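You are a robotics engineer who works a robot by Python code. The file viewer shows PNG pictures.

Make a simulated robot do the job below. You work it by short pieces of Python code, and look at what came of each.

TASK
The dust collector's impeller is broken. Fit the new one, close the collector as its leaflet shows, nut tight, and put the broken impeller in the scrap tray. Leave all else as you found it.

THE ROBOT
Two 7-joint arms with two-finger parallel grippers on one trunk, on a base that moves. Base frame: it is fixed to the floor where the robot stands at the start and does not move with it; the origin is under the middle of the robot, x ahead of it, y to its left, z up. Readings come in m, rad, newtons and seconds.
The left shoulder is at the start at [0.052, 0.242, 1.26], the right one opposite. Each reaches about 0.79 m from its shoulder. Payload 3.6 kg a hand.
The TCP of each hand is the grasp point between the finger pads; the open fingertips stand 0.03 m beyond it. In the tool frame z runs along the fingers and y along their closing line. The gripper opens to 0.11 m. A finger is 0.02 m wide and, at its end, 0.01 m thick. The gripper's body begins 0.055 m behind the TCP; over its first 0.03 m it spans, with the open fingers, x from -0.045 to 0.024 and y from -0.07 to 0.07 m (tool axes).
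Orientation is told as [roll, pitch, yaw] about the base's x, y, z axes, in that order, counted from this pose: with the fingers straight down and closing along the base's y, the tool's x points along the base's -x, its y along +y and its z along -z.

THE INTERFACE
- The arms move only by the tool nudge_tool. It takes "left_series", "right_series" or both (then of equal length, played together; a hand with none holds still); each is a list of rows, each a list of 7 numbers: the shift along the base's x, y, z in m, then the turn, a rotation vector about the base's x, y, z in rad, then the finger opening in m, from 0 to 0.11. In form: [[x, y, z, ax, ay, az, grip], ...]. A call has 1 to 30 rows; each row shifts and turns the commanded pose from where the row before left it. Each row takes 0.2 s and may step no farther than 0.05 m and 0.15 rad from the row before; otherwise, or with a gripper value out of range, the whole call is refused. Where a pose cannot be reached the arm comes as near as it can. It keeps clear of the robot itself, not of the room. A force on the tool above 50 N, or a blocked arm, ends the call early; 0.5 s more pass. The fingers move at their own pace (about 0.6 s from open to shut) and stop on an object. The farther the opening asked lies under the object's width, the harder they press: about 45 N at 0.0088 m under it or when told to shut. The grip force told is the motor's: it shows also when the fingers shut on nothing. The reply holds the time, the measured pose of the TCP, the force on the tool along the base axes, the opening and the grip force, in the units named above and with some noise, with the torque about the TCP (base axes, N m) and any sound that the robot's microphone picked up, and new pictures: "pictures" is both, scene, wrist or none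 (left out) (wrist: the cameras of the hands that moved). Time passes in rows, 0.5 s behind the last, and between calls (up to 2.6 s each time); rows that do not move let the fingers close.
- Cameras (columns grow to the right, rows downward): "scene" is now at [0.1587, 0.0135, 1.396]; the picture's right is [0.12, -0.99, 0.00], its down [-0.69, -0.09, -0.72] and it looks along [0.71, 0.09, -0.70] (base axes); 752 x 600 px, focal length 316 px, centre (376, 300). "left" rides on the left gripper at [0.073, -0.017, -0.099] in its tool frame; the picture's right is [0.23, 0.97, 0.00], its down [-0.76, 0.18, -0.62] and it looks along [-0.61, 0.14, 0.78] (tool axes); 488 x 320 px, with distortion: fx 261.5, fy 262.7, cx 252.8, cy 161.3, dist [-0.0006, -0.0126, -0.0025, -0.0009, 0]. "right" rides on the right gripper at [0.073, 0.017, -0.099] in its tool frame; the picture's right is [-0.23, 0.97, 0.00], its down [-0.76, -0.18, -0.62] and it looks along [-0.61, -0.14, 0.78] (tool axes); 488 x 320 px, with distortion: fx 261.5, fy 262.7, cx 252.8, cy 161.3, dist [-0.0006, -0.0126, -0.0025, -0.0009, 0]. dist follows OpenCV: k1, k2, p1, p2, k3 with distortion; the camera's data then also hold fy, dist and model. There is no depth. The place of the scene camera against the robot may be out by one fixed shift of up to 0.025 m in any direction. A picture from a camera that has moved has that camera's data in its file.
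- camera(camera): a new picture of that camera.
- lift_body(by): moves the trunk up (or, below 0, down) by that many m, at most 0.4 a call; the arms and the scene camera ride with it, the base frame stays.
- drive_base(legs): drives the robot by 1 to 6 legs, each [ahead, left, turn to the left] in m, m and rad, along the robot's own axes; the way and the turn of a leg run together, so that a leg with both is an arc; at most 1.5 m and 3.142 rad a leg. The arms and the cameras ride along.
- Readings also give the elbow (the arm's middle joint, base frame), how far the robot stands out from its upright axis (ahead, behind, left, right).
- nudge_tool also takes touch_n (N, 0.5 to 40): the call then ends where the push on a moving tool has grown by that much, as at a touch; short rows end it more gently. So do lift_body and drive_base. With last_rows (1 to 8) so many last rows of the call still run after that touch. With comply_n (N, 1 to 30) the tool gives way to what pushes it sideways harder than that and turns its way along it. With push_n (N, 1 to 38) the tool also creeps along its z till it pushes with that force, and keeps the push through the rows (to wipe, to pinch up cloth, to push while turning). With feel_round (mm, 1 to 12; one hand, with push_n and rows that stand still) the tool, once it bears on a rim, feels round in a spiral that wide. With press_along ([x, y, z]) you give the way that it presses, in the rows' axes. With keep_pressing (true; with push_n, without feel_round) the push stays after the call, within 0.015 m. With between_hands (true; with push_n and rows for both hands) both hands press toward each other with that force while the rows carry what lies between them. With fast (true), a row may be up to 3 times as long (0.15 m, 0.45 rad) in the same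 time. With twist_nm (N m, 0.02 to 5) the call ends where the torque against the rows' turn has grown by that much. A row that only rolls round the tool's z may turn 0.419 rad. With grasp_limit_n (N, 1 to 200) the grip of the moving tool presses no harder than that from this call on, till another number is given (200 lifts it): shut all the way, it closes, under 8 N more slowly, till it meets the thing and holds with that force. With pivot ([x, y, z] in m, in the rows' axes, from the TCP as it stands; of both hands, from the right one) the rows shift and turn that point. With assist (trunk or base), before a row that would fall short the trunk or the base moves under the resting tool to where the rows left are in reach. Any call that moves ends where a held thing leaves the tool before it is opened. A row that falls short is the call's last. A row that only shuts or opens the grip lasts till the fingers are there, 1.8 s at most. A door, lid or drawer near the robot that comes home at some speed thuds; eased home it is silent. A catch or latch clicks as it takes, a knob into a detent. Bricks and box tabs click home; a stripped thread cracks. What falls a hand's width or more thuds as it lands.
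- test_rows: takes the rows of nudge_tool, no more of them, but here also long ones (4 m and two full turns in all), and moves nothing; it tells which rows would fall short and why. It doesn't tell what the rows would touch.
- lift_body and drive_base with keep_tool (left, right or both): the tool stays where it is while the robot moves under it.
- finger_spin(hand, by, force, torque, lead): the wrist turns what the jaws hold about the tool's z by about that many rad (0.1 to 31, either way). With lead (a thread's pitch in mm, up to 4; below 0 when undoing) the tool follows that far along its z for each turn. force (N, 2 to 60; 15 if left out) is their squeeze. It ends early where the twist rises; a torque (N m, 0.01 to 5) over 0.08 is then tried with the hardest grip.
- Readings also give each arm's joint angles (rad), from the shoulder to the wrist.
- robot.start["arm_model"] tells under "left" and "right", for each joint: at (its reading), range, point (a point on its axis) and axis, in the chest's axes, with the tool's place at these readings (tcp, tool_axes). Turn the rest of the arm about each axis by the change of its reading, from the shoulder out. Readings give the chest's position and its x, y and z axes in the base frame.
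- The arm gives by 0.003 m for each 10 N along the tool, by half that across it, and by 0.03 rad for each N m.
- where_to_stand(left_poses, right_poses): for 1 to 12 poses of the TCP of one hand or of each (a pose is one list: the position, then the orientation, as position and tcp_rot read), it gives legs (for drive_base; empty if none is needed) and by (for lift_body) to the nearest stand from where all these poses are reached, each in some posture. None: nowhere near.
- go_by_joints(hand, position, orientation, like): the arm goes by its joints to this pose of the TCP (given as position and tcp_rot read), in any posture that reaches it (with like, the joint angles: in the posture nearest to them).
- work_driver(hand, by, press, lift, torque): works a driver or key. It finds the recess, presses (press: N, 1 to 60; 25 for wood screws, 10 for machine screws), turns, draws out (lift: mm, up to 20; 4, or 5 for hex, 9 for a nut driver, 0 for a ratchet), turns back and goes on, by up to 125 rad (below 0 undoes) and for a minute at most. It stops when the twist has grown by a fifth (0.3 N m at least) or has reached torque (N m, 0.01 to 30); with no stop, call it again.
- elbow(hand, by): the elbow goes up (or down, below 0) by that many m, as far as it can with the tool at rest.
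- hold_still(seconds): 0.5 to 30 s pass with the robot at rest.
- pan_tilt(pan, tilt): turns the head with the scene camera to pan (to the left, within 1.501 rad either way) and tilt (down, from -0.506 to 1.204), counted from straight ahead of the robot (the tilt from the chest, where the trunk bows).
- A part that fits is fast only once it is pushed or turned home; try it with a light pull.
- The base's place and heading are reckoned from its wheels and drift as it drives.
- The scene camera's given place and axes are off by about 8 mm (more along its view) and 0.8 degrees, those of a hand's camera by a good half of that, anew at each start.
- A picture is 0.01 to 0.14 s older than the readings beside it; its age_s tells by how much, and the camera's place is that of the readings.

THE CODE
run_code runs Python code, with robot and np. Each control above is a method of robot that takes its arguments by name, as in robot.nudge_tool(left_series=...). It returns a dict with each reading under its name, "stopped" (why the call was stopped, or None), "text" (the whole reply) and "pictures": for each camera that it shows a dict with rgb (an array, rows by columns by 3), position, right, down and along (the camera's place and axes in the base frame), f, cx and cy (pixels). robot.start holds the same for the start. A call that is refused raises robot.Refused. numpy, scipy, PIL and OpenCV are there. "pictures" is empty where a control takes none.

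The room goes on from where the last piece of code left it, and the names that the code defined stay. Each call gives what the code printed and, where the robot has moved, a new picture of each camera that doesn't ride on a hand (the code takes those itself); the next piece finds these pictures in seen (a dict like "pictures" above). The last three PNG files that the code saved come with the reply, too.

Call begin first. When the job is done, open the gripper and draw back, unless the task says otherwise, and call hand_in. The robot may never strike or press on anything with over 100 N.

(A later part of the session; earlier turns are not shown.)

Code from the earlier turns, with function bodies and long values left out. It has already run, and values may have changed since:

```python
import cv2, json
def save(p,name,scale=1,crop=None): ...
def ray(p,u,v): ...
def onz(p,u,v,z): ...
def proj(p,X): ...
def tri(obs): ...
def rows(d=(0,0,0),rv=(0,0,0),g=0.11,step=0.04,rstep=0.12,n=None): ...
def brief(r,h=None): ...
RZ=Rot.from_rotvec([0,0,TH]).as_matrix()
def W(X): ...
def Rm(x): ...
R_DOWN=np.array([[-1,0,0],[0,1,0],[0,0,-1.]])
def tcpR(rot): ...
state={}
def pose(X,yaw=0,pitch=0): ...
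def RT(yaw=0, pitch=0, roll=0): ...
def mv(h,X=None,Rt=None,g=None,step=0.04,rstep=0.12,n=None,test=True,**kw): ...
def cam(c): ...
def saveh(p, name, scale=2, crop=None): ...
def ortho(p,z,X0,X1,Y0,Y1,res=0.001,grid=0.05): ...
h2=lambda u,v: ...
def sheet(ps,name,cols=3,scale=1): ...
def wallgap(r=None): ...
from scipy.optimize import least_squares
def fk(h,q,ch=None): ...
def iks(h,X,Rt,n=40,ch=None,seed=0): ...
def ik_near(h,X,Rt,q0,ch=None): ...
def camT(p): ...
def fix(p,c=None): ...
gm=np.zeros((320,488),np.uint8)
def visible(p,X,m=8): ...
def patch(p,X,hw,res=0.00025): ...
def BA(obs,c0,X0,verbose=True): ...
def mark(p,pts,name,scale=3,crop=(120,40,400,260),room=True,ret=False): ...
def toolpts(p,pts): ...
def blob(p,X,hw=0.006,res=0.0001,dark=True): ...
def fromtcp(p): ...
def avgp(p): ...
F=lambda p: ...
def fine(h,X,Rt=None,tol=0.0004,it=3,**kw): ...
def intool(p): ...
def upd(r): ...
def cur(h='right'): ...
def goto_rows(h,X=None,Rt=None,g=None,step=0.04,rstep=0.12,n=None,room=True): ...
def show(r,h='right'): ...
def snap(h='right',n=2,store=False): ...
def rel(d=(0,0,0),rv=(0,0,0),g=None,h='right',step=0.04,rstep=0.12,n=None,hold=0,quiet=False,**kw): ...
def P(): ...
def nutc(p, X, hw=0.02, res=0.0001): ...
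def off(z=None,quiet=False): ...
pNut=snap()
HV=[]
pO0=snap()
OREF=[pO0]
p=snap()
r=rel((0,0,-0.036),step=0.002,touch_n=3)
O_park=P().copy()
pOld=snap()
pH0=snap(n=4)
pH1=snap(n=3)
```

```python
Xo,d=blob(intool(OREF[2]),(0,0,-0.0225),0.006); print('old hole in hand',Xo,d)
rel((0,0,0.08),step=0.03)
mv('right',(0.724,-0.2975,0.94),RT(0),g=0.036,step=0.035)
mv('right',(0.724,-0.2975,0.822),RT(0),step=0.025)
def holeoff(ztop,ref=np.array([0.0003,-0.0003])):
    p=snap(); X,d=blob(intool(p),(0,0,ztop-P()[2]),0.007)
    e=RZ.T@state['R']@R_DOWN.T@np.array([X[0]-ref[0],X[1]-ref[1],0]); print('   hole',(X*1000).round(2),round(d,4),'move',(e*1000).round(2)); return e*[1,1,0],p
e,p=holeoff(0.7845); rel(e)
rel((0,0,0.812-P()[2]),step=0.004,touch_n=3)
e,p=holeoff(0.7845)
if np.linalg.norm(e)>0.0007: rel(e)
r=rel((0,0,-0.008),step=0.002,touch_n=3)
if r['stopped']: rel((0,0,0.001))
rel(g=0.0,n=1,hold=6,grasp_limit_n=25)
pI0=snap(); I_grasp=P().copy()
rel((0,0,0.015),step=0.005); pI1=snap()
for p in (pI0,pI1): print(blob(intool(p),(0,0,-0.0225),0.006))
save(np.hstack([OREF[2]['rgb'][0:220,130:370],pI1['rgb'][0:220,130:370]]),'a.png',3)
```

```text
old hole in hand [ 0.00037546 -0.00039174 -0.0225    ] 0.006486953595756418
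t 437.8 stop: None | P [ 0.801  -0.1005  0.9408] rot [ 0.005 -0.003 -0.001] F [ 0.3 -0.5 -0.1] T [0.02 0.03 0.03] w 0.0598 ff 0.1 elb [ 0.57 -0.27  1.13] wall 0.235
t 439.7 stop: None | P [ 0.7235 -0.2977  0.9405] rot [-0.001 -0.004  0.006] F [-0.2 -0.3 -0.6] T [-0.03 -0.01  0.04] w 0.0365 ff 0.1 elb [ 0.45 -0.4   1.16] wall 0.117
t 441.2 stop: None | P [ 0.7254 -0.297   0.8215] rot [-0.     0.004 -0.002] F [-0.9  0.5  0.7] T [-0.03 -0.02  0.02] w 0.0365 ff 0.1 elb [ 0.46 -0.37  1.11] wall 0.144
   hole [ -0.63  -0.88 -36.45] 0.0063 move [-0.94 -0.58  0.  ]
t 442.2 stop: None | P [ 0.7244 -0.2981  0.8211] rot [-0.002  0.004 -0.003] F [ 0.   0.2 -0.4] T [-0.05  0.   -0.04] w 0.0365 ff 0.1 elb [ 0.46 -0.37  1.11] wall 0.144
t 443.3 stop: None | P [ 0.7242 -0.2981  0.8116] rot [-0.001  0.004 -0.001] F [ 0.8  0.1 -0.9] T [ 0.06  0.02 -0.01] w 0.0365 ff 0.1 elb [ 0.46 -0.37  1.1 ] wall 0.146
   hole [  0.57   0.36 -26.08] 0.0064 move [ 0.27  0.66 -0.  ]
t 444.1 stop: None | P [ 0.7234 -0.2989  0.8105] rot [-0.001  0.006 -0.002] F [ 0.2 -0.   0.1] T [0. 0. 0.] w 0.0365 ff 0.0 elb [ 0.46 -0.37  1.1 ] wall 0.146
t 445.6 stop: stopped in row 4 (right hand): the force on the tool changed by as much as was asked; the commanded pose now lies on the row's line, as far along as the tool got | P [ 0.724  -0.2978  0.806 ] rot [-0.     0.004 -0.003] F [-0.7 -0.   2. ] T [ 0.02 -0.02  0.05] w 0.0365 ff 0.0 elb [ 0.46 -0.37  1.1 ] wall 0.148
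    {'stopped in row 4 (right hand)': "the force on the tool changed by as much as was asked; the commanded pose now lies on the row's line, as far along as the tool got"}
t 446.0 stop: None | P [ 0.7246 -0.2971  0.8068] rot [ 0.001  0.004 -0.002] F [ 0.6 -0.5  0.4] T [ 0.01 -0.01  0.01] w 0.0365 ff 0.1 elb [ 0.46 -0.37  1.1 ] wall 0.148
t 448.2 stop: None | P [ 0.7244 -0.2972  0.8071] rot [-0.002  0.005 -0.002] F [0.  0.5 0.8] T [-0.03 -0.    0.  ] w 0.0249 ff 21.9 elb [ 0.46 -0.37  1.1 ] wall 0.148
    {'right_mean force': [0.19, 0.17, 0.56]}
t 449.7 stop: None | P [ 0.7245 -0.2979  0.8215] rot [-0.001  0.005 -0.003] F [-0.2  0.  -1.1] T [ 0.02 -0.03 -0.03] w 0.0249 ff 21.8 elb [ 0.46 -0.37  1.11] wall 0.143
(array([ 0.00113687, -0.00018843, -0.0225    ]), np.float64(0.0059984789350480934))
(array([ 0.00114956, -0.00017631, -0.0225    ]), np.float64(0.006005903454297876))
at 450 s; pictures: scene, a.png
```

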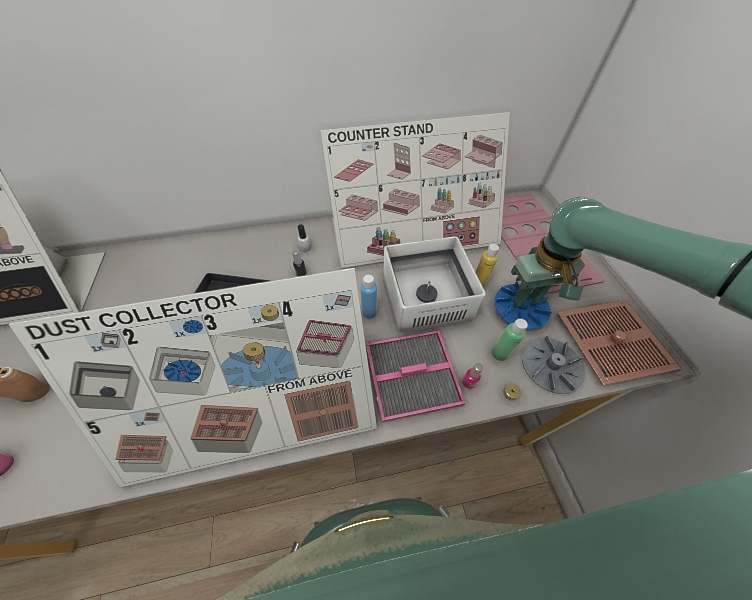

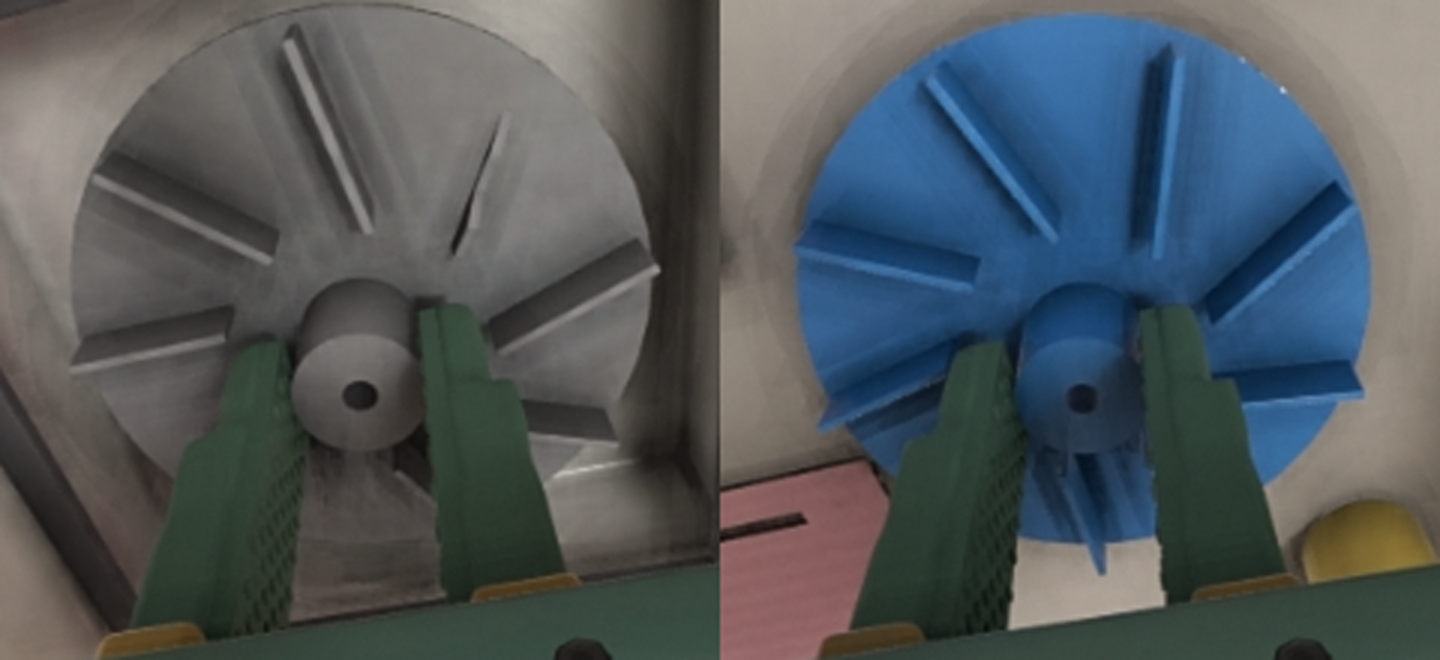

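```python
rel((0,0,0.135),step=0.02,touch_n=4)
mv('right',(0.7995,-0.101,0.955),RT(0),step=0.025)
mv('right',(0.7995,-0.101,0.90),RT(0),step=0.015)
mv('right',(0.7995,-0.101,0.865),RT(0),step=0.006,touch_n=3)
def gray(p):
    g=cv2.GaussianBlur(np.asarray(p['rgb']).astype(np.float32).mean(2),(0,0),1.0); return g
def align(pref,p,z=0.83,mask=None):
    # hand shift (dx,dy,dz room) between two pictures of the housing, by depth guess per pixel
    H,Wd=320,488
    vv,uu=np.mgrid[4:200,4:484]
    m=(gm[4:200,4:484]==0)&(np.hypot((uu-250)/108,(vv-95)/105)>1)&(cv2.dilate(gm,np.ones((15,15),np.uint8))[4:200,4:484]==0)
    m&=~((vv>90)&(uu>150)&(uu<340))
    m&=(uu>40)&(uu<440)
    g0=gray(pref);g1=gray(p)
    def hp(g): return g-cv2.GaussianBlur(g,(0,0),6)
    g0=hp(g0);g1=hp(g1)
    gr=np.hypot(*np.gradient(g0))[4:200,4:484]; m&=gr>1.5
    u=uu[m].astype(float);v=vv[m].astype(float)
    x=(u-pref['cx'])/pref['f'];y=(v-pref['cy'])/pref['fy']
    Rc=np.stack([pref['right'],pref['down'],pref['along']],1)
    d=np.stack([x,y,np.ones_like(x)],1)@Rc.T; o=pref['position']
    X=d*((z-o[2])/d[:,2])[:,None]
    from scipy.ndimage import map_coordinates
    a=map_coordinates(g0,[v,u],order=1)
    def res(t):
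        c=(X-W(t[:3]*0.001))@Rc
        b=map_coordinates(g1,[pref['cy']+pref['fy']*c[:,1]/c[:,2],pref['cx']+pref['f']*c[:,0]/c[:,2]],order=1,mode='nearest')
        return a-b*t[3]
    t0=np.r_[Rm(p['tcp']-pref['tcp'])*1000,1]
    s=least_squares(res,t0,diff_step=None,x_scale=[1,1,1,0.1],loss='soft_l1',f_scale=3,jac='3-point')
    return s.x[:3],t0[:3],np.sqrt(np.mean(s.fun**2))/np.std(a)
p=snap(n=3); print(align(OREF[4],p)); print(align(OREF[4],OREF[3]),align(OREF[3],OREF[2]))
save(np.vstack([OREF[4]['rgb'][:220],p['rgb'][:220]]),'a.png',2)
```

```text
t 456.0 stop: None | P [ 0.7242 -0.2986  0.9563] rot [-0.002  0.006 -0.005] F [ 0.1 -0.3 -1. ] T [0.   0.01 0.  ] w 0.0249 ff 22.0 elb [ 0.46 -0.4   1.16] wall 0.117
t 458.3 stop: None | P [ 0.7982 -0.0993  0.9568] rot [ 0.003 -0.001 -0.004] F [-0.3  0.1  0.2] T [-0.02 -0.02  0.  ] w 0.0249 ff 22.0 elb [ 0.57 -0.28  1.14] wall 0.232
t 459.4 stop: None | P [ 0.8017 -0.1013  0.8991] rot [ 0.003 -0.001  0.005] F [ 0.2 -0.4 -0.5] T [ 0.02 -0.   -0.02] w 0.0249 ff 22.6 elb [ 0.57 -0.27  1.11] wall 0.244
t 461.3 stop: None | P [ 0.7977 -0.0997  0.8652] rot [-0.003  0.001  0.004] F [-0.5 -0.1 -0.8] T [ 0.02 -0.01  0.  ] w 0.0249 ff 22.0 elb [ 0.56 -0.26  1.1 ] wall 0.251
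(array([-3.29473577,  1.60398135,  3.17043839]), array([-3.51984734,  1.82439913,  2.62664833]), np.float64(0.31022940586982106))
(array([-0.19574521,  0.60068636, -7.2553677 ]), array([-0.29091199,  0.39018438, -6.4957738 ]), np.float64(0.4036260340205256)) (array([ 0.19443833, -0.8773658 , -9.26534663]), array([ 0.03281281,  0.07022781, -8.29943114]), np.float64(0.6361856805219043))
at 462 s; pictures: scene, a.png
```

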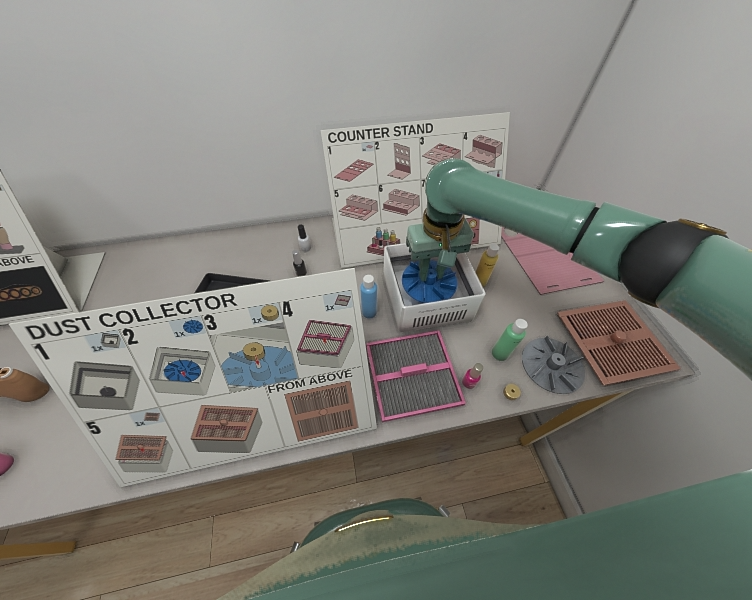

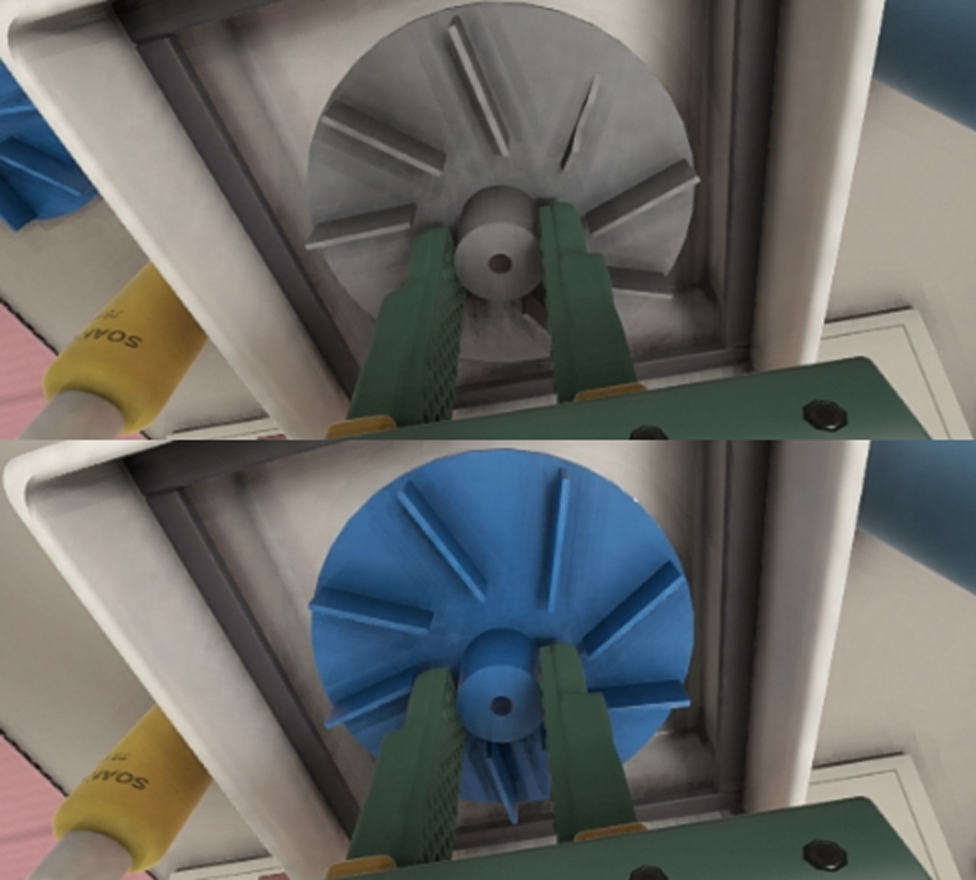

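```python
rel((0.002,-0.0013,-0.002))
p=snap(); a=align(OREF[4],p); print(a)
e=np.array([-1.3,0.3])-a[0][:2]
if np.linalg.norm(e)>0.7:
    rel((e[0]/1000,e[1]/1000,0)); p=snap(); print(align(OREF[4],p))
r=rel((0,0,-0.014),step=0.001,touch_n=2.5,hold=3)
p=snap(); save(p,'a.png',2)
```

```text
t 462.8 stop: None | P [ 0.7999 -0.1013  0.8631] rot [-0.006  0.002 -0.003] F [-0.5  0.5  0.4] T [-0.01  0.    0.03] w 0.0249 ff 21.9 elb [ 0.56 -0.26  1.1 ] wall 0.253
(array([-1.63399055, -0.44828411,  0.73486733]), array([-1.57561703,  0.28202021,  0.0548795 ]), np.float64(0.23302839333895428))
t 463.6 stop: None | P [ 0.8005 -0.1005  0.8623] rot [-0.007  0.003 -0.003] F [ 0.2 -0.4 -1. ] T [-0.04 -0.   -0.03] w 0.0249 ff 22.1 elb [ 0.56 -0.26  1.1 ] wall 0.254
(array([-1.06078141,  0.75421227,  0.18994078]), array([-0.74537021,  1.94504382, -0.03340506]), np.float64(0.24976662511035078))
t 465.3 stop: stopped in row 3 (right hand): the force on the tool changed by as much as was asked; the commanded pose now lies on the row's line, as far along as the tool got | P [ 0.8009 -0.1004  0.862 ] rot [-0.007  0.001 -0.003] F [ 0.7 -0.3  0.7] T [-0.04 -0.    0.  ] w 0.0249 ff 22.2 elb [ 0.56 -0.26  1.1 ] wall 0.255
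    {'stopped in row 3 (right hand)': "the force on the tool changed by as much as was asked; the commanded pose now lies on the row's line, as far along as the tool got"}
at 466 s; pictures: scene, a.png
```

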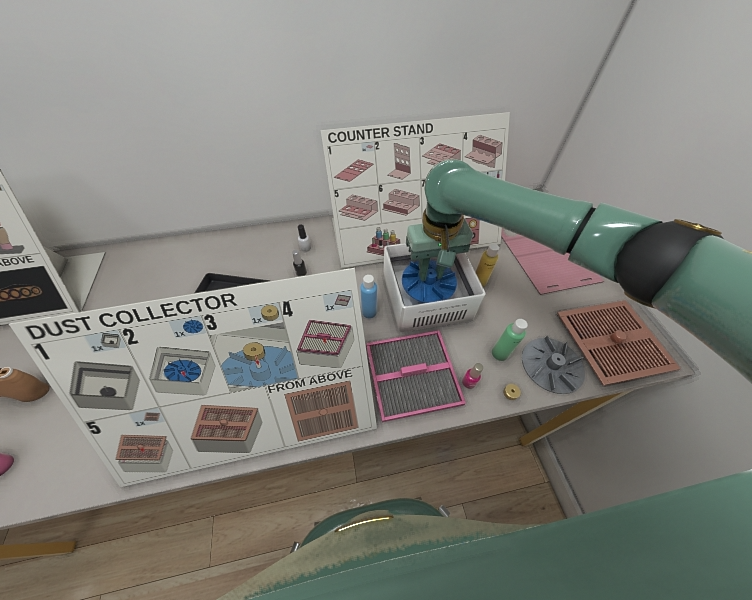

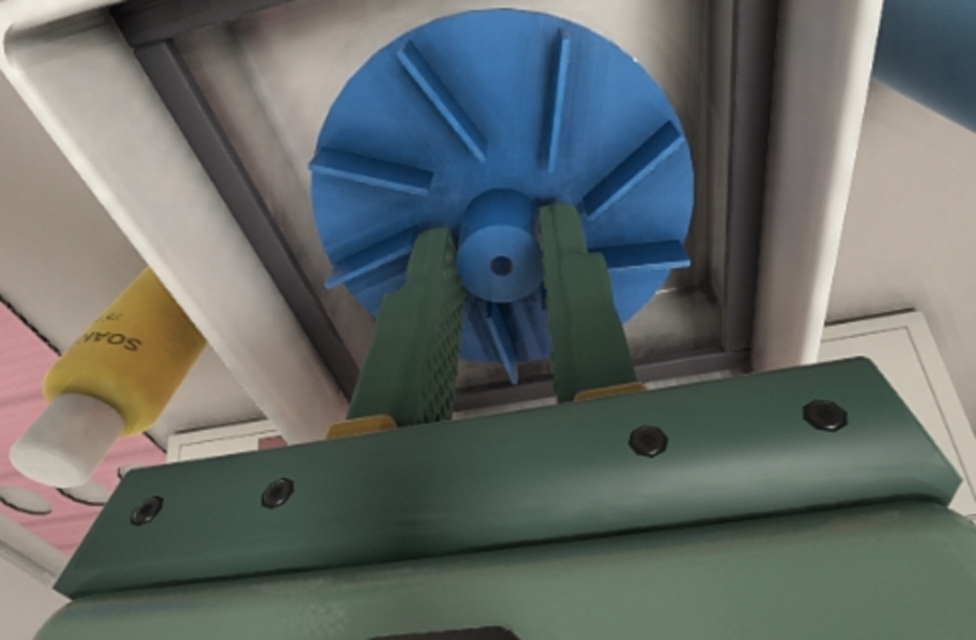

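```python
r=robot.nudge_tool(right_series=rows(g=0.0,n=5),push_n=5,feel_round=3); upd(r); show(r); print(r['text'][-400:])
p=snap(); save(p,'a.png',2)
```

```text
t 469.7 stop: stopped in row 5 (right hand): it sank and bears again, or is held from two sides; the commanded pose is now the measured one | P [ 0.7995 -0.1008  0.8497] rot [-0.002  0.007 -0.004] F [ 0.7 -0.9  1.8] T [-0.    0.03 -0.01] w 0.0249 ff 22.1 elb [ 0.56 -0.25  1.09] wall 0.258
    {'right_mean force': [-0.17, -0.68, 2.39], 'the right tool went since the first touch': [-0.0013, -0.0003, -0.012], 'stopped in row 5 (right hand)': 'it sank and bears again, or is held from two sides; the commanded pose is now the measured one'}
down, up): [-0.353, 0.41]
robot x, y, heading: [0.2237, 0.1602, 0.225]
stands out: [0.603, 0.298, 0.646, 0.439]
chest position: [0.2594, 0.1706, 1.2395]
chest axes: [[0.9692, 0.2231, -0.1041], [-0.2243, 0.9745, 0.0], [0.1015, 0.0233, 0.9946]]
head pan, tilt: [-0.201, 0.951]
stopped in row 5 (right hand): it sank and bears again, or is held from two sides; the commanded pose is now the measured one
at 470 s; pictures: scene, a.png
```

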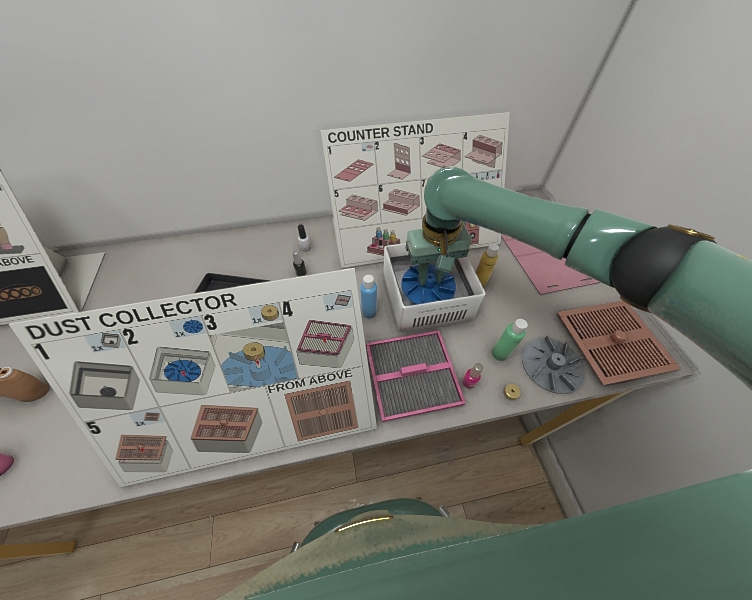

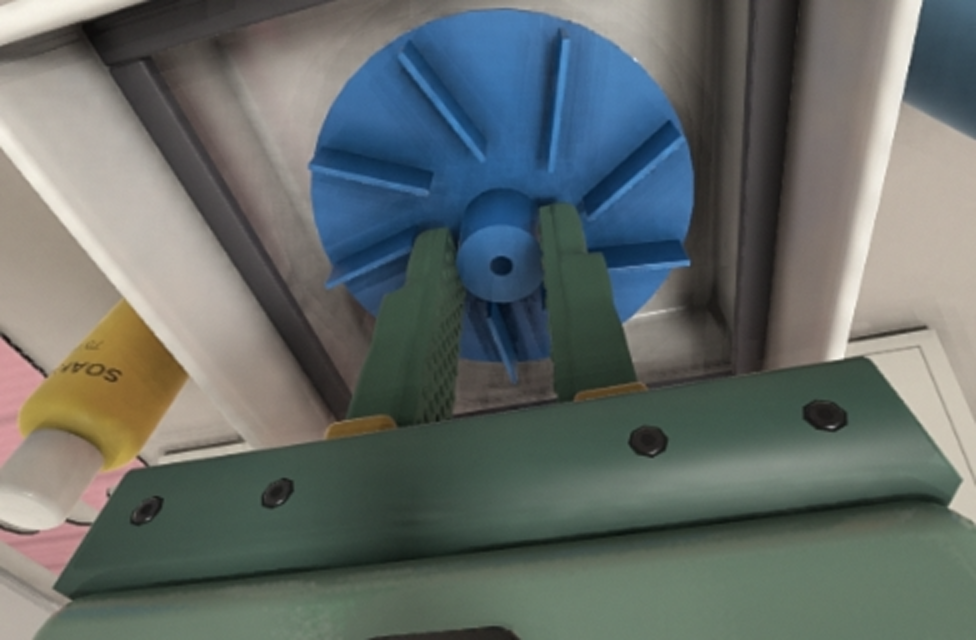

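```python
for i in range(4):
    dz=max(-0.008,0.821-P()[2])
    r=rel((0,0,dz),step=0.001,touch_n=5,hold=4)
    if r['stopped'] or P()[2]<0.822: break
p=snap(); save(np.hstack([pO0['rgb'][0:220,130:370],p['rgb'][0:220,130:370]]),'a.png',3)
```

```text
t 471.6 stop: stopped in row 4 (right hand): the force on the tool changed by as much as was asked; the commanded pose now lies on the row's line, as far along as the tool got | P [ 0.7994 -0.1002  0.8497] rot [-0.002  0.008 -0.004] F [-0.4 -0.8  2.1] T [-0.01  0.03 -0.03] w 0.0249 ff 22.1 elb [ 0.56 -0.25  1.09] wall 0.258
    {'stopped in row 4 (right hand)': "the force on the tool changed by as much as was asked; the commanded pose now lies on the row's line, as far along as the tool got"}
at 472 s; pictures: scene, a.png
```

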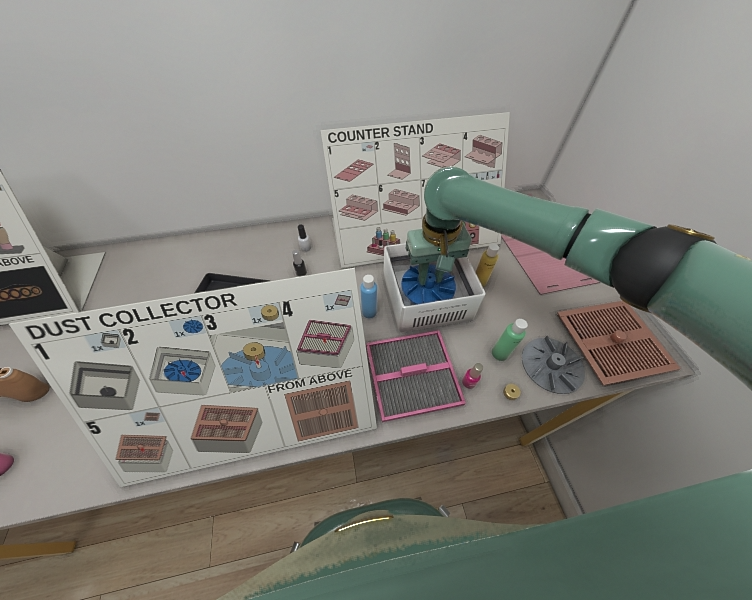

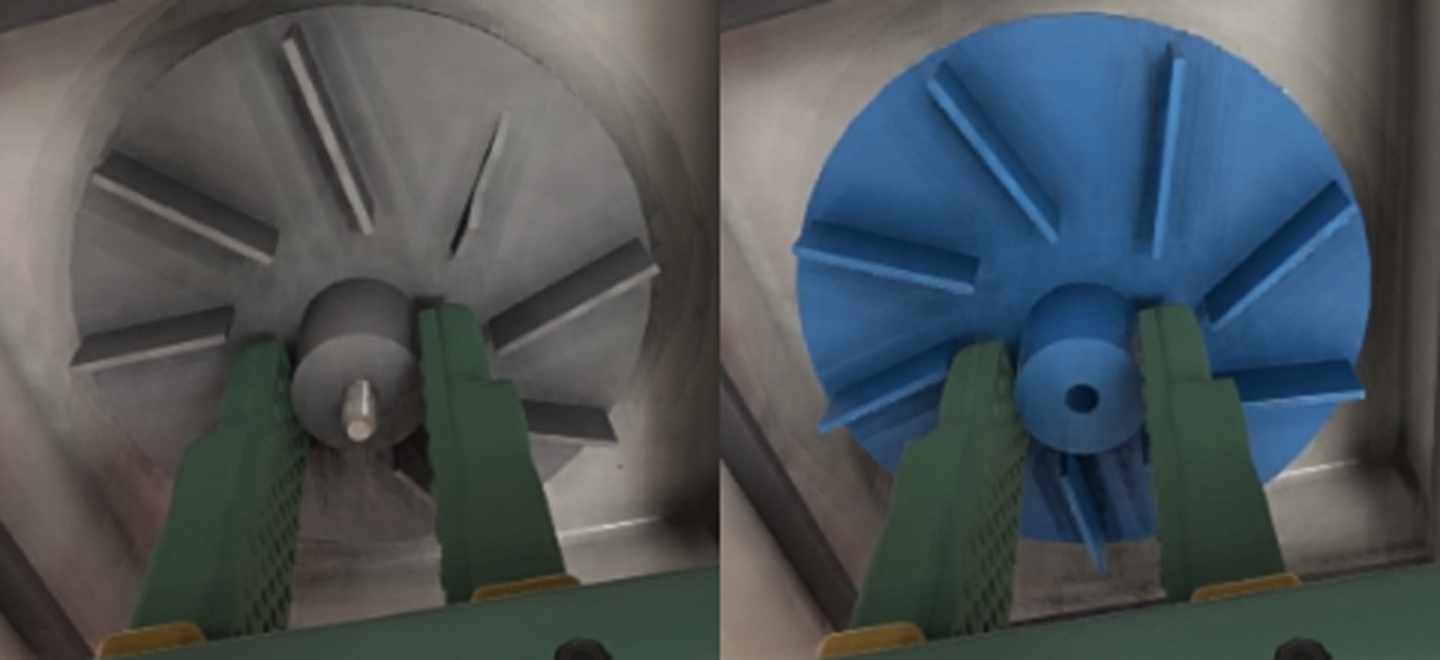

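```python
r=robot.nudge_tool(right_series=rows(g=0.0,n=5),push_n=5,feel_round=1.2); upd(r); show(r)
p=snap(); save(np.hstack([pO0['rgb'][0:220,130:370],p['rgb'][0:220,130:370]]),'a.png',3)
```

```text
t 478.2 stop: stopped in row 5 (right hand): it sank and bears again, or is held from two sides; the commanded pose is now the measured one | P [ 0.8    -0.1013  0.8242] rot [ 0.002  0.002 -0.007] F [-0.8 -0.5  0.7] T [-0.05  0.   -0.01] w 0.0249 ff 22.7 elb [ 0.56 -0.25  1.08] wall 0.266
    {'right_mean force': [-0.31, -0.31, 2.02], 'the right tool went since the first touch': [0.0001, -0.0003, -0.026], 'stopped in row 5 (right hand)': 'it sank and bears again, or is held from two sides; the commanded pose is now the measured one'}
at 479 s; pictures: scene, a.png
```

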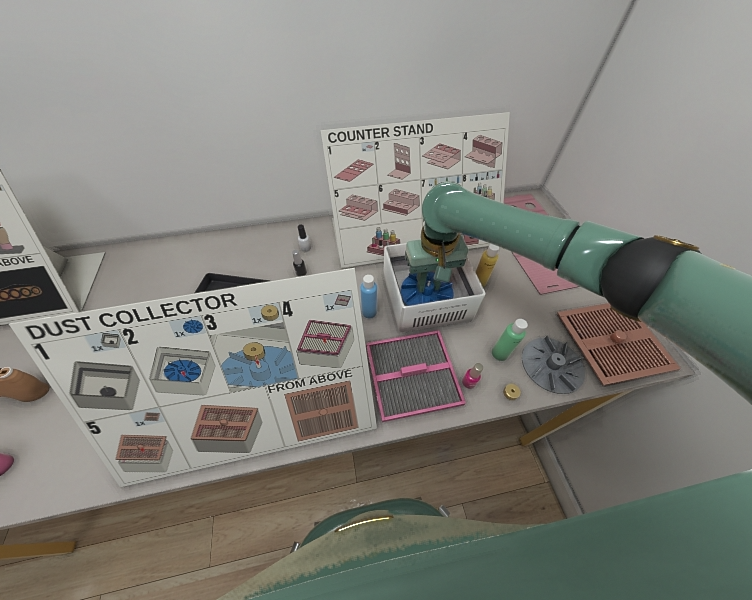

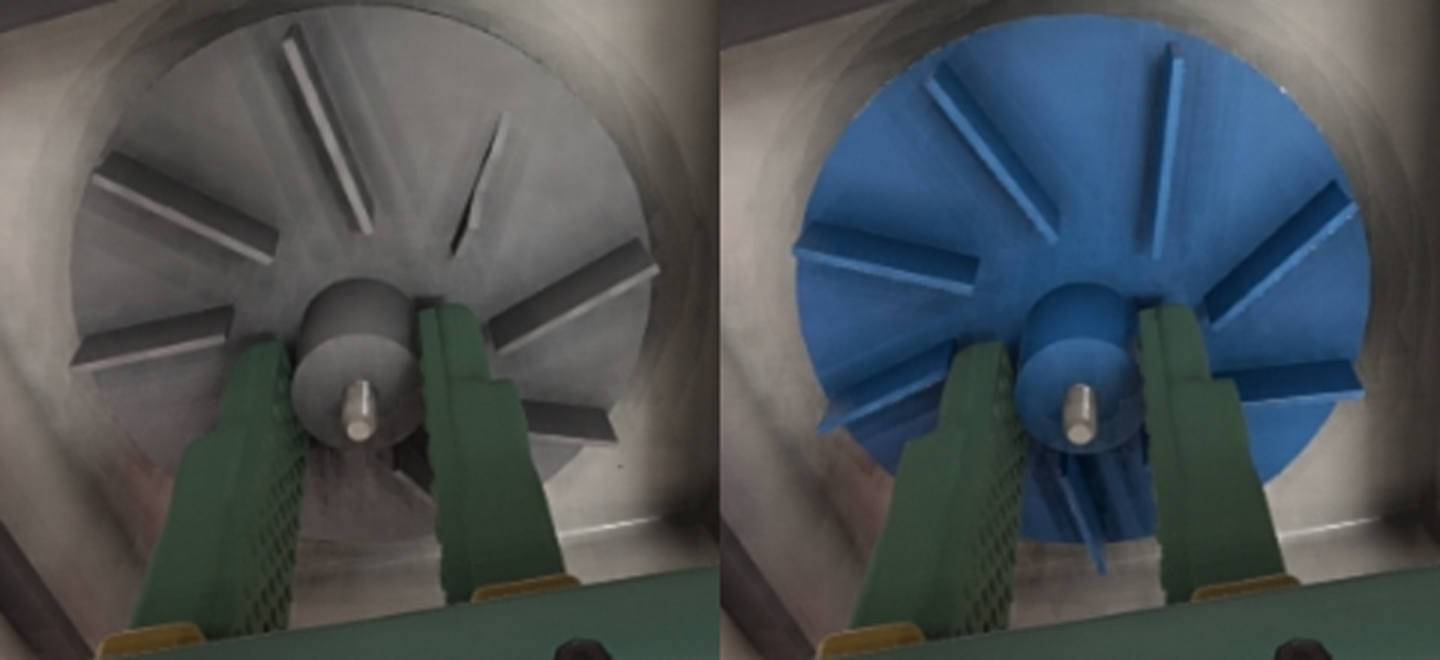

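```python
rel(g=0.036,n=1,hold=3)
rel((0,0,0.035),step=0.012)
pS1=snap()
save(np.hstack([ortho(p,0.812,0.78,0.82-1e-9,-0.121,-0.081-1e-9,0.0001,0.005)[:400,:400] for p in (HV[2],pS1)]),'b.png')
rel((0,0,0.09),step=0.03)
mv('right',(0.55,-0.194,0.95),RT(0),g=0.04,step=0.035)
mv('right',(0.549,-0.194,0.86),RT(0),step=0.025)
mv('right',(0.549,-0.194,0.81),RT(0),step=0.01,touch_n=4)
p=snap(); pNut2=p
save(np.hstack([ortho(q,0.7722,0.529,0.569-1e-9,-0.214,-0.174-1e-9,0.0001,0.005)[:400,:400] for q in (pNut,p)]),'a.png')
print(nutc(p,(0.549,-0.194,0.7722)))
```

```text
t 479.9 stop: None | P [ 0.8001 -0.1013  0.8239] rot [ 0.001  0.002 -0.006] F [-0.7  0.2 -0.2] T [ 0.02 -0.01  0.  ] w 0.0361 ff 0.1 elb [ 0.56 -0.25  1.08] wall 0.267
    {'right_mean force': [-0.27, -0.05, 0.18]}
t 481.0 stop: None | P [ 0.7991 -0.1024  0.8583] rot [ 0.     0.001 -0.007] F [-0.4 -0.2  0.1] T [ 0.   -0.03 -0.01] w 0.0361 ff 0.0 elb [ 0.56 -0.26  1.09] wall 0.253
t 482.5 stop: None | P [ 0.8009 -0.1032  0.9481] rot [ 0.001  0.    -0.006] F [ 0.7 -0.1 -0.6] T [-0.02  0.02  0.02] w 0.0361 ff 0.1 elb [ 0.57 -0.28  1.14] wall 0.234
t 484.6 stop: None | P [ 0.5494 -0.1896  0.9511] rot [0.002 0.002 0.004] F [-0.6  0.2  0.2] T [-0.03 -0.    0.  ] w 0.0402 ff 0.1 elb [ 0.39 -0.43  1.18] wall 0.092
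t 486.2 stop: None | P [ 0.5477 -0.1937  0.8588] rot [ 0.003 -0.002 -0.005] F [-0.3  0.2  1.2] T [ 0.02  0.03 -0.01] w 0.0402 ff 0.1 elb [ 0.39 -0.42  1.15] wall 0.100
t 488.6 stop: None | P [ 0.5488 -0.1963  0.8097] rot [-0.     0.     0.004] F [-0.1 -0.9  0.7] T [ 0.    0.   -0.03] w 0.0402 ff 0.0 elb [ 0.4  -0.41  1.12] wall 0.109
(array([ 0.5486375 , -0.19424046,  0.7722    ]), np.float64(0.006425819670342557))
at 489 s; pictures: scene, b.png, a.png
```

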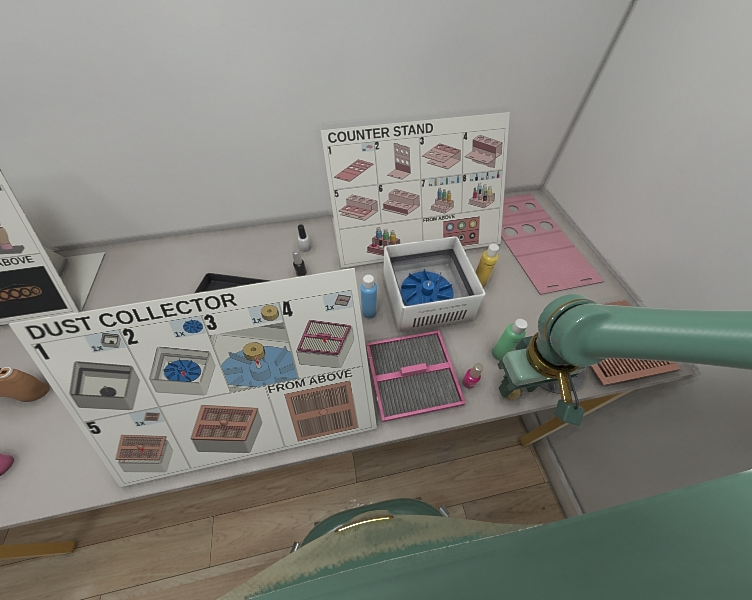

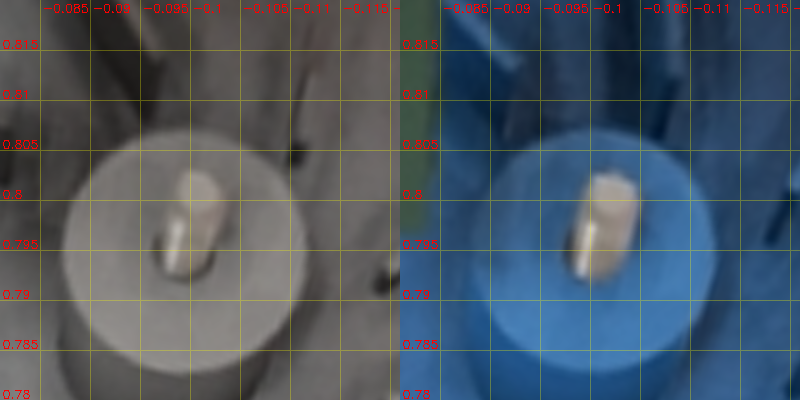

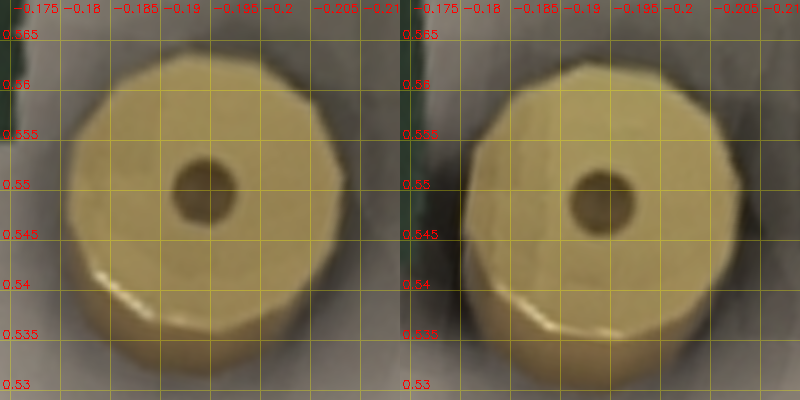

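```python
def nutoff(ztop,ref=np.array([0.0008,-0.0004])):
    p=snap(); X,d=nutc(intool(p),(0,0,ztop-P()[2]))
    e=RZ.T@state['R']@R_DOWN.T@np.array([X[0]-ref[0],X[1]-ref[1],0]); print('   bore',(X*1000).round(2),round(d,4),'px',proj(intool(p),W(X)).round(1),'move',(e*1000).round(2)); return e*[1,1,0],p
rel((0,0.002,0),rv=(0,0,-0.135))
rel((0,0,0.7985-P()[2]),step=0.003,touch_n=3)
e,p=nutoff(0.7722)
rel(e+[0,0,0.7935-P()[2]],step=0.002,touch_n=3)
e,p=nutoff(0.7722)
if np.linalg.norm(e)>0.0007: rel(e); e,p=nutoff(0.7722)
rel(g=0.0,n=1,hold=6,grasp_limit_n=25)
e,p=nutoff(0.7722); Nz=P()[2]
save(p,'a.png',5,(170,60,330,190))
```

```text
t 489.9 stop: None | P [ 0.5506 -0.1934  0.8103] rot [-0.    -0.001 -0.129] F [ 0.2 -0.1 -0.2] T [-0.03  0.02  0.04] w 0.0402 ff 0.1 elb [ 0.4  -0.41  1.12] wall 0.110
t 491.2 stop: None | P [ 0.5503 -0.1938  0.799 ] rot [-0.001 -0.002 -0.127] F [ 0.7 -0.2 -0.6] T [-0.   -0.02  0.02] w 0.0402 ff 0.1 elb [ 0.4  -0.41  1.12] wall 0.112
   bore [ -1.7    0.05 -26.4 ] 0.0065 px [249.8 124.8] move [-2.42  0.77 -0.01]
t 492.8 stop: None | P [ 0.548  -0.1931  0.7932] rot [-0.001 -0.001 -0.128] F [ 0.4  0.3 -0.2] T [-0.01  0.   -0.01] w 0.0402 ff 0.2 elb [ 0.4  -0.41  1.11] wall 0.113
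   bore [  0.45  -0.24 -21.03] 0.0063 px [250.1 133.1] move [-0.33  0.2  -0.  ]
t 495.5 stop: None | P [ 0.5484 -0.1932  0.7936] rot [-0.001 -0.002 -0.13 ] F [-0.3  0.3 -0.1] T [-0.04 -0.   -0.01] w 0.0261 ff 21.6 elb [ 0.4  -0.41  1.11] wall 0.113
    {'right_mean force': [0.19, -0.03, 0.01]}
   bore [  0.45  -0.09 -21.44] 0.0061 px [250.3 132.7] move [-0.31  0.35 -0.  ]
at 496 s; pictures: scene, a.png
```

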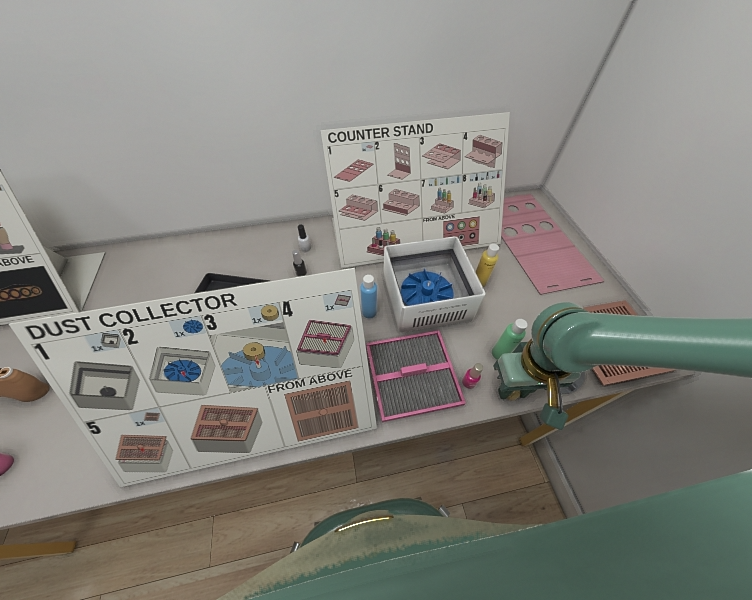

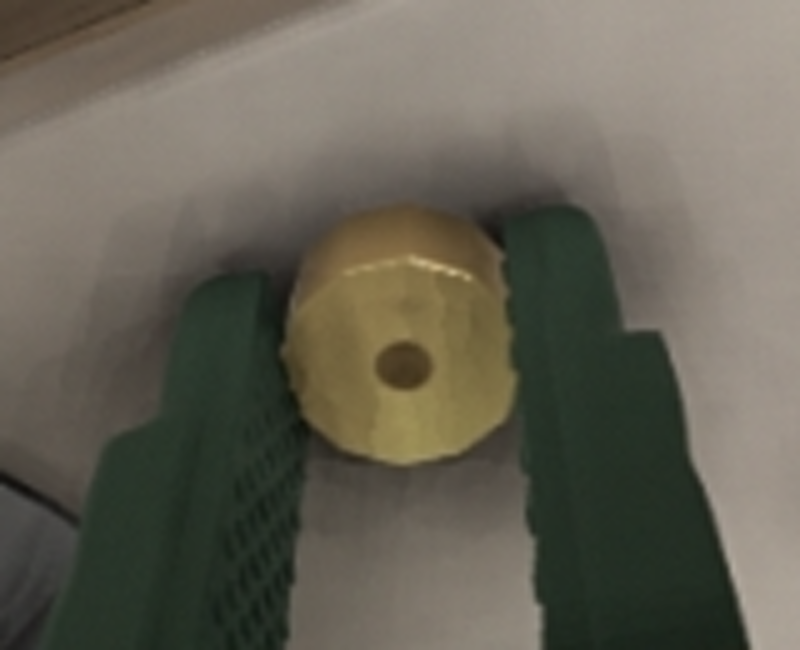

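```python
rel((0,0,0.04),step=0.01)
rel((0,0,0.115),step=0.025)
mv('right',(0.8008,-0.101,0.945),RT(0),step=0.03)
mv('right',(0.8008,-0.101,0.875),RT(0),step=0.02)
mv('right',(0.8008,-0.101,0.853),RT(0),step=0.005,touch_n=3)
p=snap(n=3); print(align(OREF[3],p),align(OREF[2],p))
a=mark(p,[(0.8005,-0.101,0.812),(0.8005,-0.101,0.8005)]+[(0.8005+0.013*np.cos(t),-0.101+0.013*np.sin(t),0.781) for t in np.linspace(1.6,4.7,9)]+[(0.8005+0.06*np.cos(t),-0.101+0.06*np.sin(t),0.7805) for t in np.linspace(0,6.28,37)],'a.png',4,(130,0,370,200))
```

```text
t 497.2 stop: None | P [ 0.5479 -0.1932  0.8341] rot [-0.001 -0.    -0.129] F [-0.3 -0.7 -1.7] T [0.02 0.02 0.  ] w 0.0261 ff 21.6 elb [ 0.4  -0.42  1.13] wall 0.104
t 498.6 stop: None | P [ 0.5473 -0.1933  0.9494] rot [-0.     0.001 -0.128] F [-0.3 -0.2 -1.7] T [-0.02  0.01  0.02] w 0.0261 ff 21.9 elb [ 0.39 -0.43  1.19] wall 0.090
t 501.0 stop: None | P [ 0.8014 -0.1035  0.9467] rot [-0.005  0.002 -0.01 ] F [-0.7 -0.1 -0.3] T [-0.01  0.02 -0.02] w 0.0261 ff 21.4 elb [ 0.57 -0.28  1.13] wall 0.235
t 502.3 stop: None | P [ 0.801  -0.0989  0.8728] rot [ 0.001 -0.004  0.006] F [-0.2  0.  -0.4] T [-0.   -0.01 -0.04] w 0.0261 ff 21.4 elb [ 0.56 -0.26  1.1 ] wall 0.251
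t 503.6 stop: None | P [ 0.801  -0.1005  0.8534] rot [ 0.004  0.006 -0.003] F [-0.2 -0.2 -1.1] T [-0.02  0.01  0.03] w 0.0261 ff 21.4 elb [ 0.56 -0.26  1.09] wall 0.258
(array([ 0.11329341,  0.19534036, -3.80316712]), array([ 0.14548738,  1.46519374, -3.32562892]), np.float64(0.33411867183292115)) (array([-0.03135956,  0.56157153,  4.89017292]), array([0.11267456, 1.39496593, 4.97380222]), np.float64(0.4788418761725298))
at 504 s; pictures: scene, a.png
```

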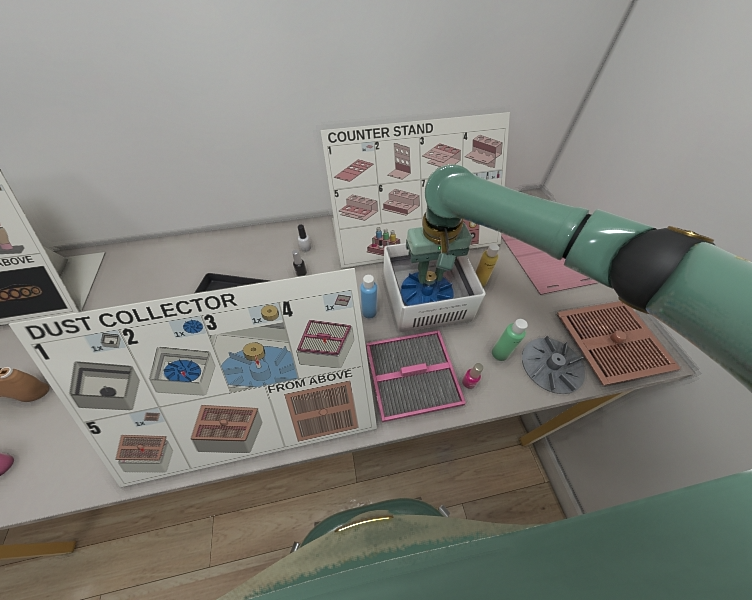

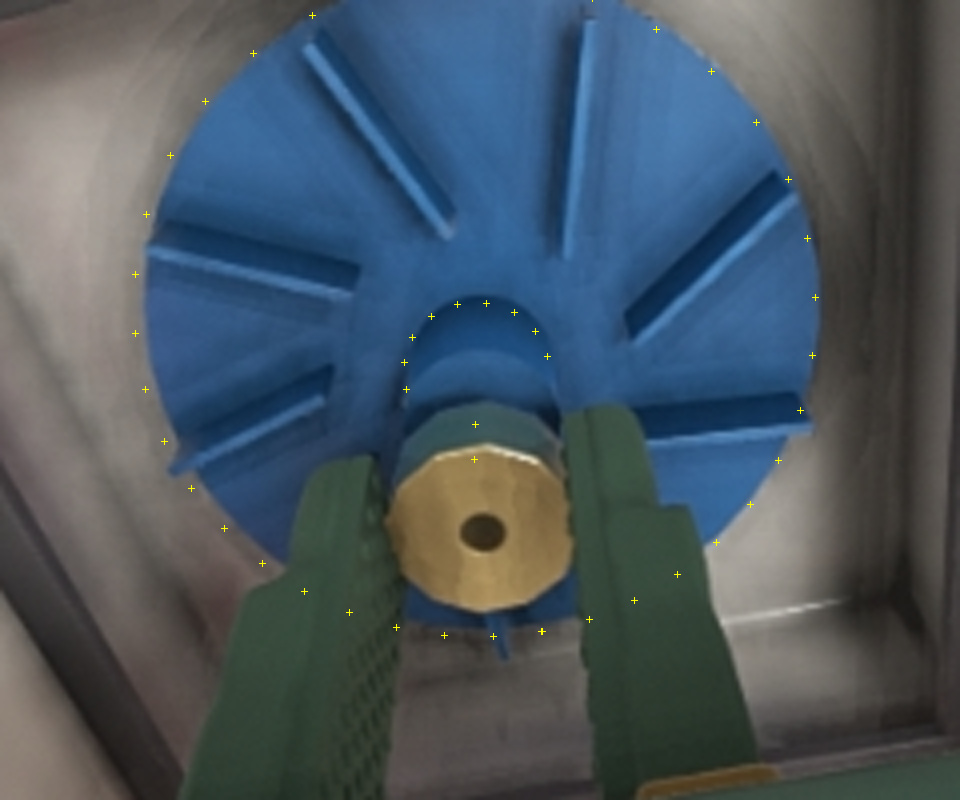

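```python
r=rel((0,-0.0004,-0.016),step=0.001,touch_n=2.5,hold=3)
p=snap(n=4); show(state); save(p,'a.png',5,(170,60,330,190))
```

```text
t 506.4 stop: stopped in row 8 (right hand): the force on the tool changed by as much as was asked; the commanded pose now lies on the row's line, as far along as the tool got | P [ 0.8018 -0.0993  0.8494] rot [ 0.004  0.006 -0.002] F [ 0.8  0.1 -0.6] T [-0.01  0.01  0.01] w 0.0261 ff 21.6 elb [ 0.56 -0.25  1.09] wall 0.260
    {'stopped in row 8 (right hand)': "the force on the tool changed by as much as was asked; the commanded pose now lies on the row's line, as far along as the tool got"}
t 507.8 stop: None | P [ 0.8008 -0.0999  0.8486] rot [ 0.004  0.004 -0.003] F [0.8 0.2 0.5] T [ 0.02 -0.05 -0.03] w 0.0261 ff 21.2 elb [ 0.56 -0.25  1.09] wall 0.259
    {'right_mean force': [0.35, 0.39, 0.34]}
at 508 s; pictures: scene, a.png
```

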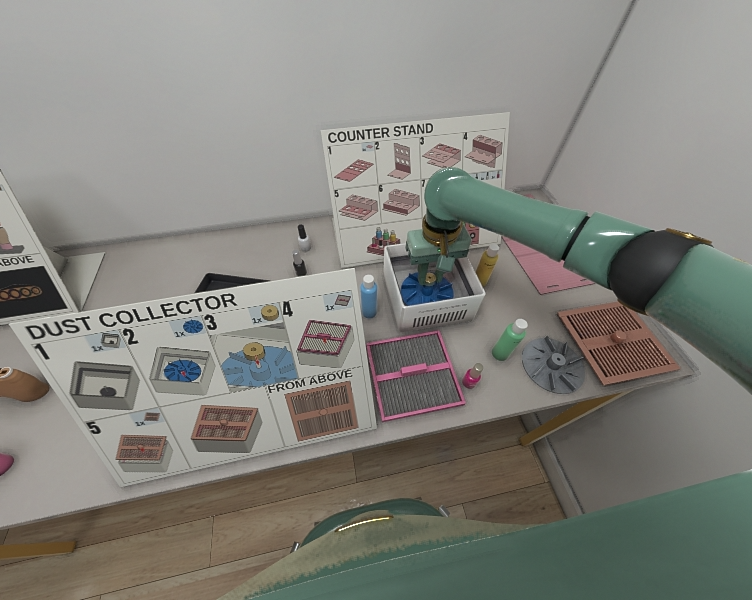

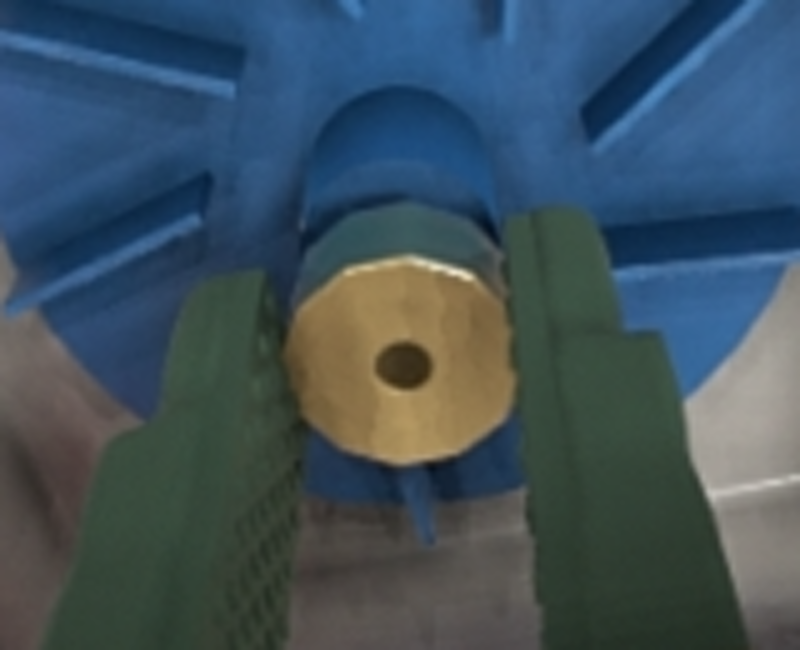

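```python
r=robot.nudge_tool(right_series=rows(g=0.0,n=5),push_n=4,feel_round=2.5); upd(r); show(r)
p=snap(n=4); show(state); save(p,'a.png',5,(170,60,330,190))
```

```text
t 512.4 stop: stopped in row 5 (right hand): it sank and bears again, or is held from two sides; the commanded pose is now the measured one | P [ 0.799  -0.1016  0.8403] rot [ 0.001  0.011 -0.003] F [-2.4 -1.1  1. ] T [-0.01 -0.01  0.01] w 0.025 ff 23.1 elb [ 0.56 -0.25  1.08] wall 0.262
    {'right_mean force': [-0.27, -0.58, 2.18], 'the right tool went since the first touch': [-0.0014, -0.001, -0.0081], 'stopped in row 5 (right hand)': 'it sank and bears again, or is held from two sides; the commanded pose is now the measured one'}
t 513.2 stop: None | P [ 0.799  -0.101   0.8406] rot [ 0.002  0.01  -0.002] F [-2.1 -0.8  1.8] T [ 0.03 -0.01  0.  ] w 0.025 ff 22.9 elb [ 0.56 -0.25  1.08] wall 0.261
    {'right_mean force': [-1.51, -0.83, 1.1]}
at 513 s; pictures: scene, a.png
```

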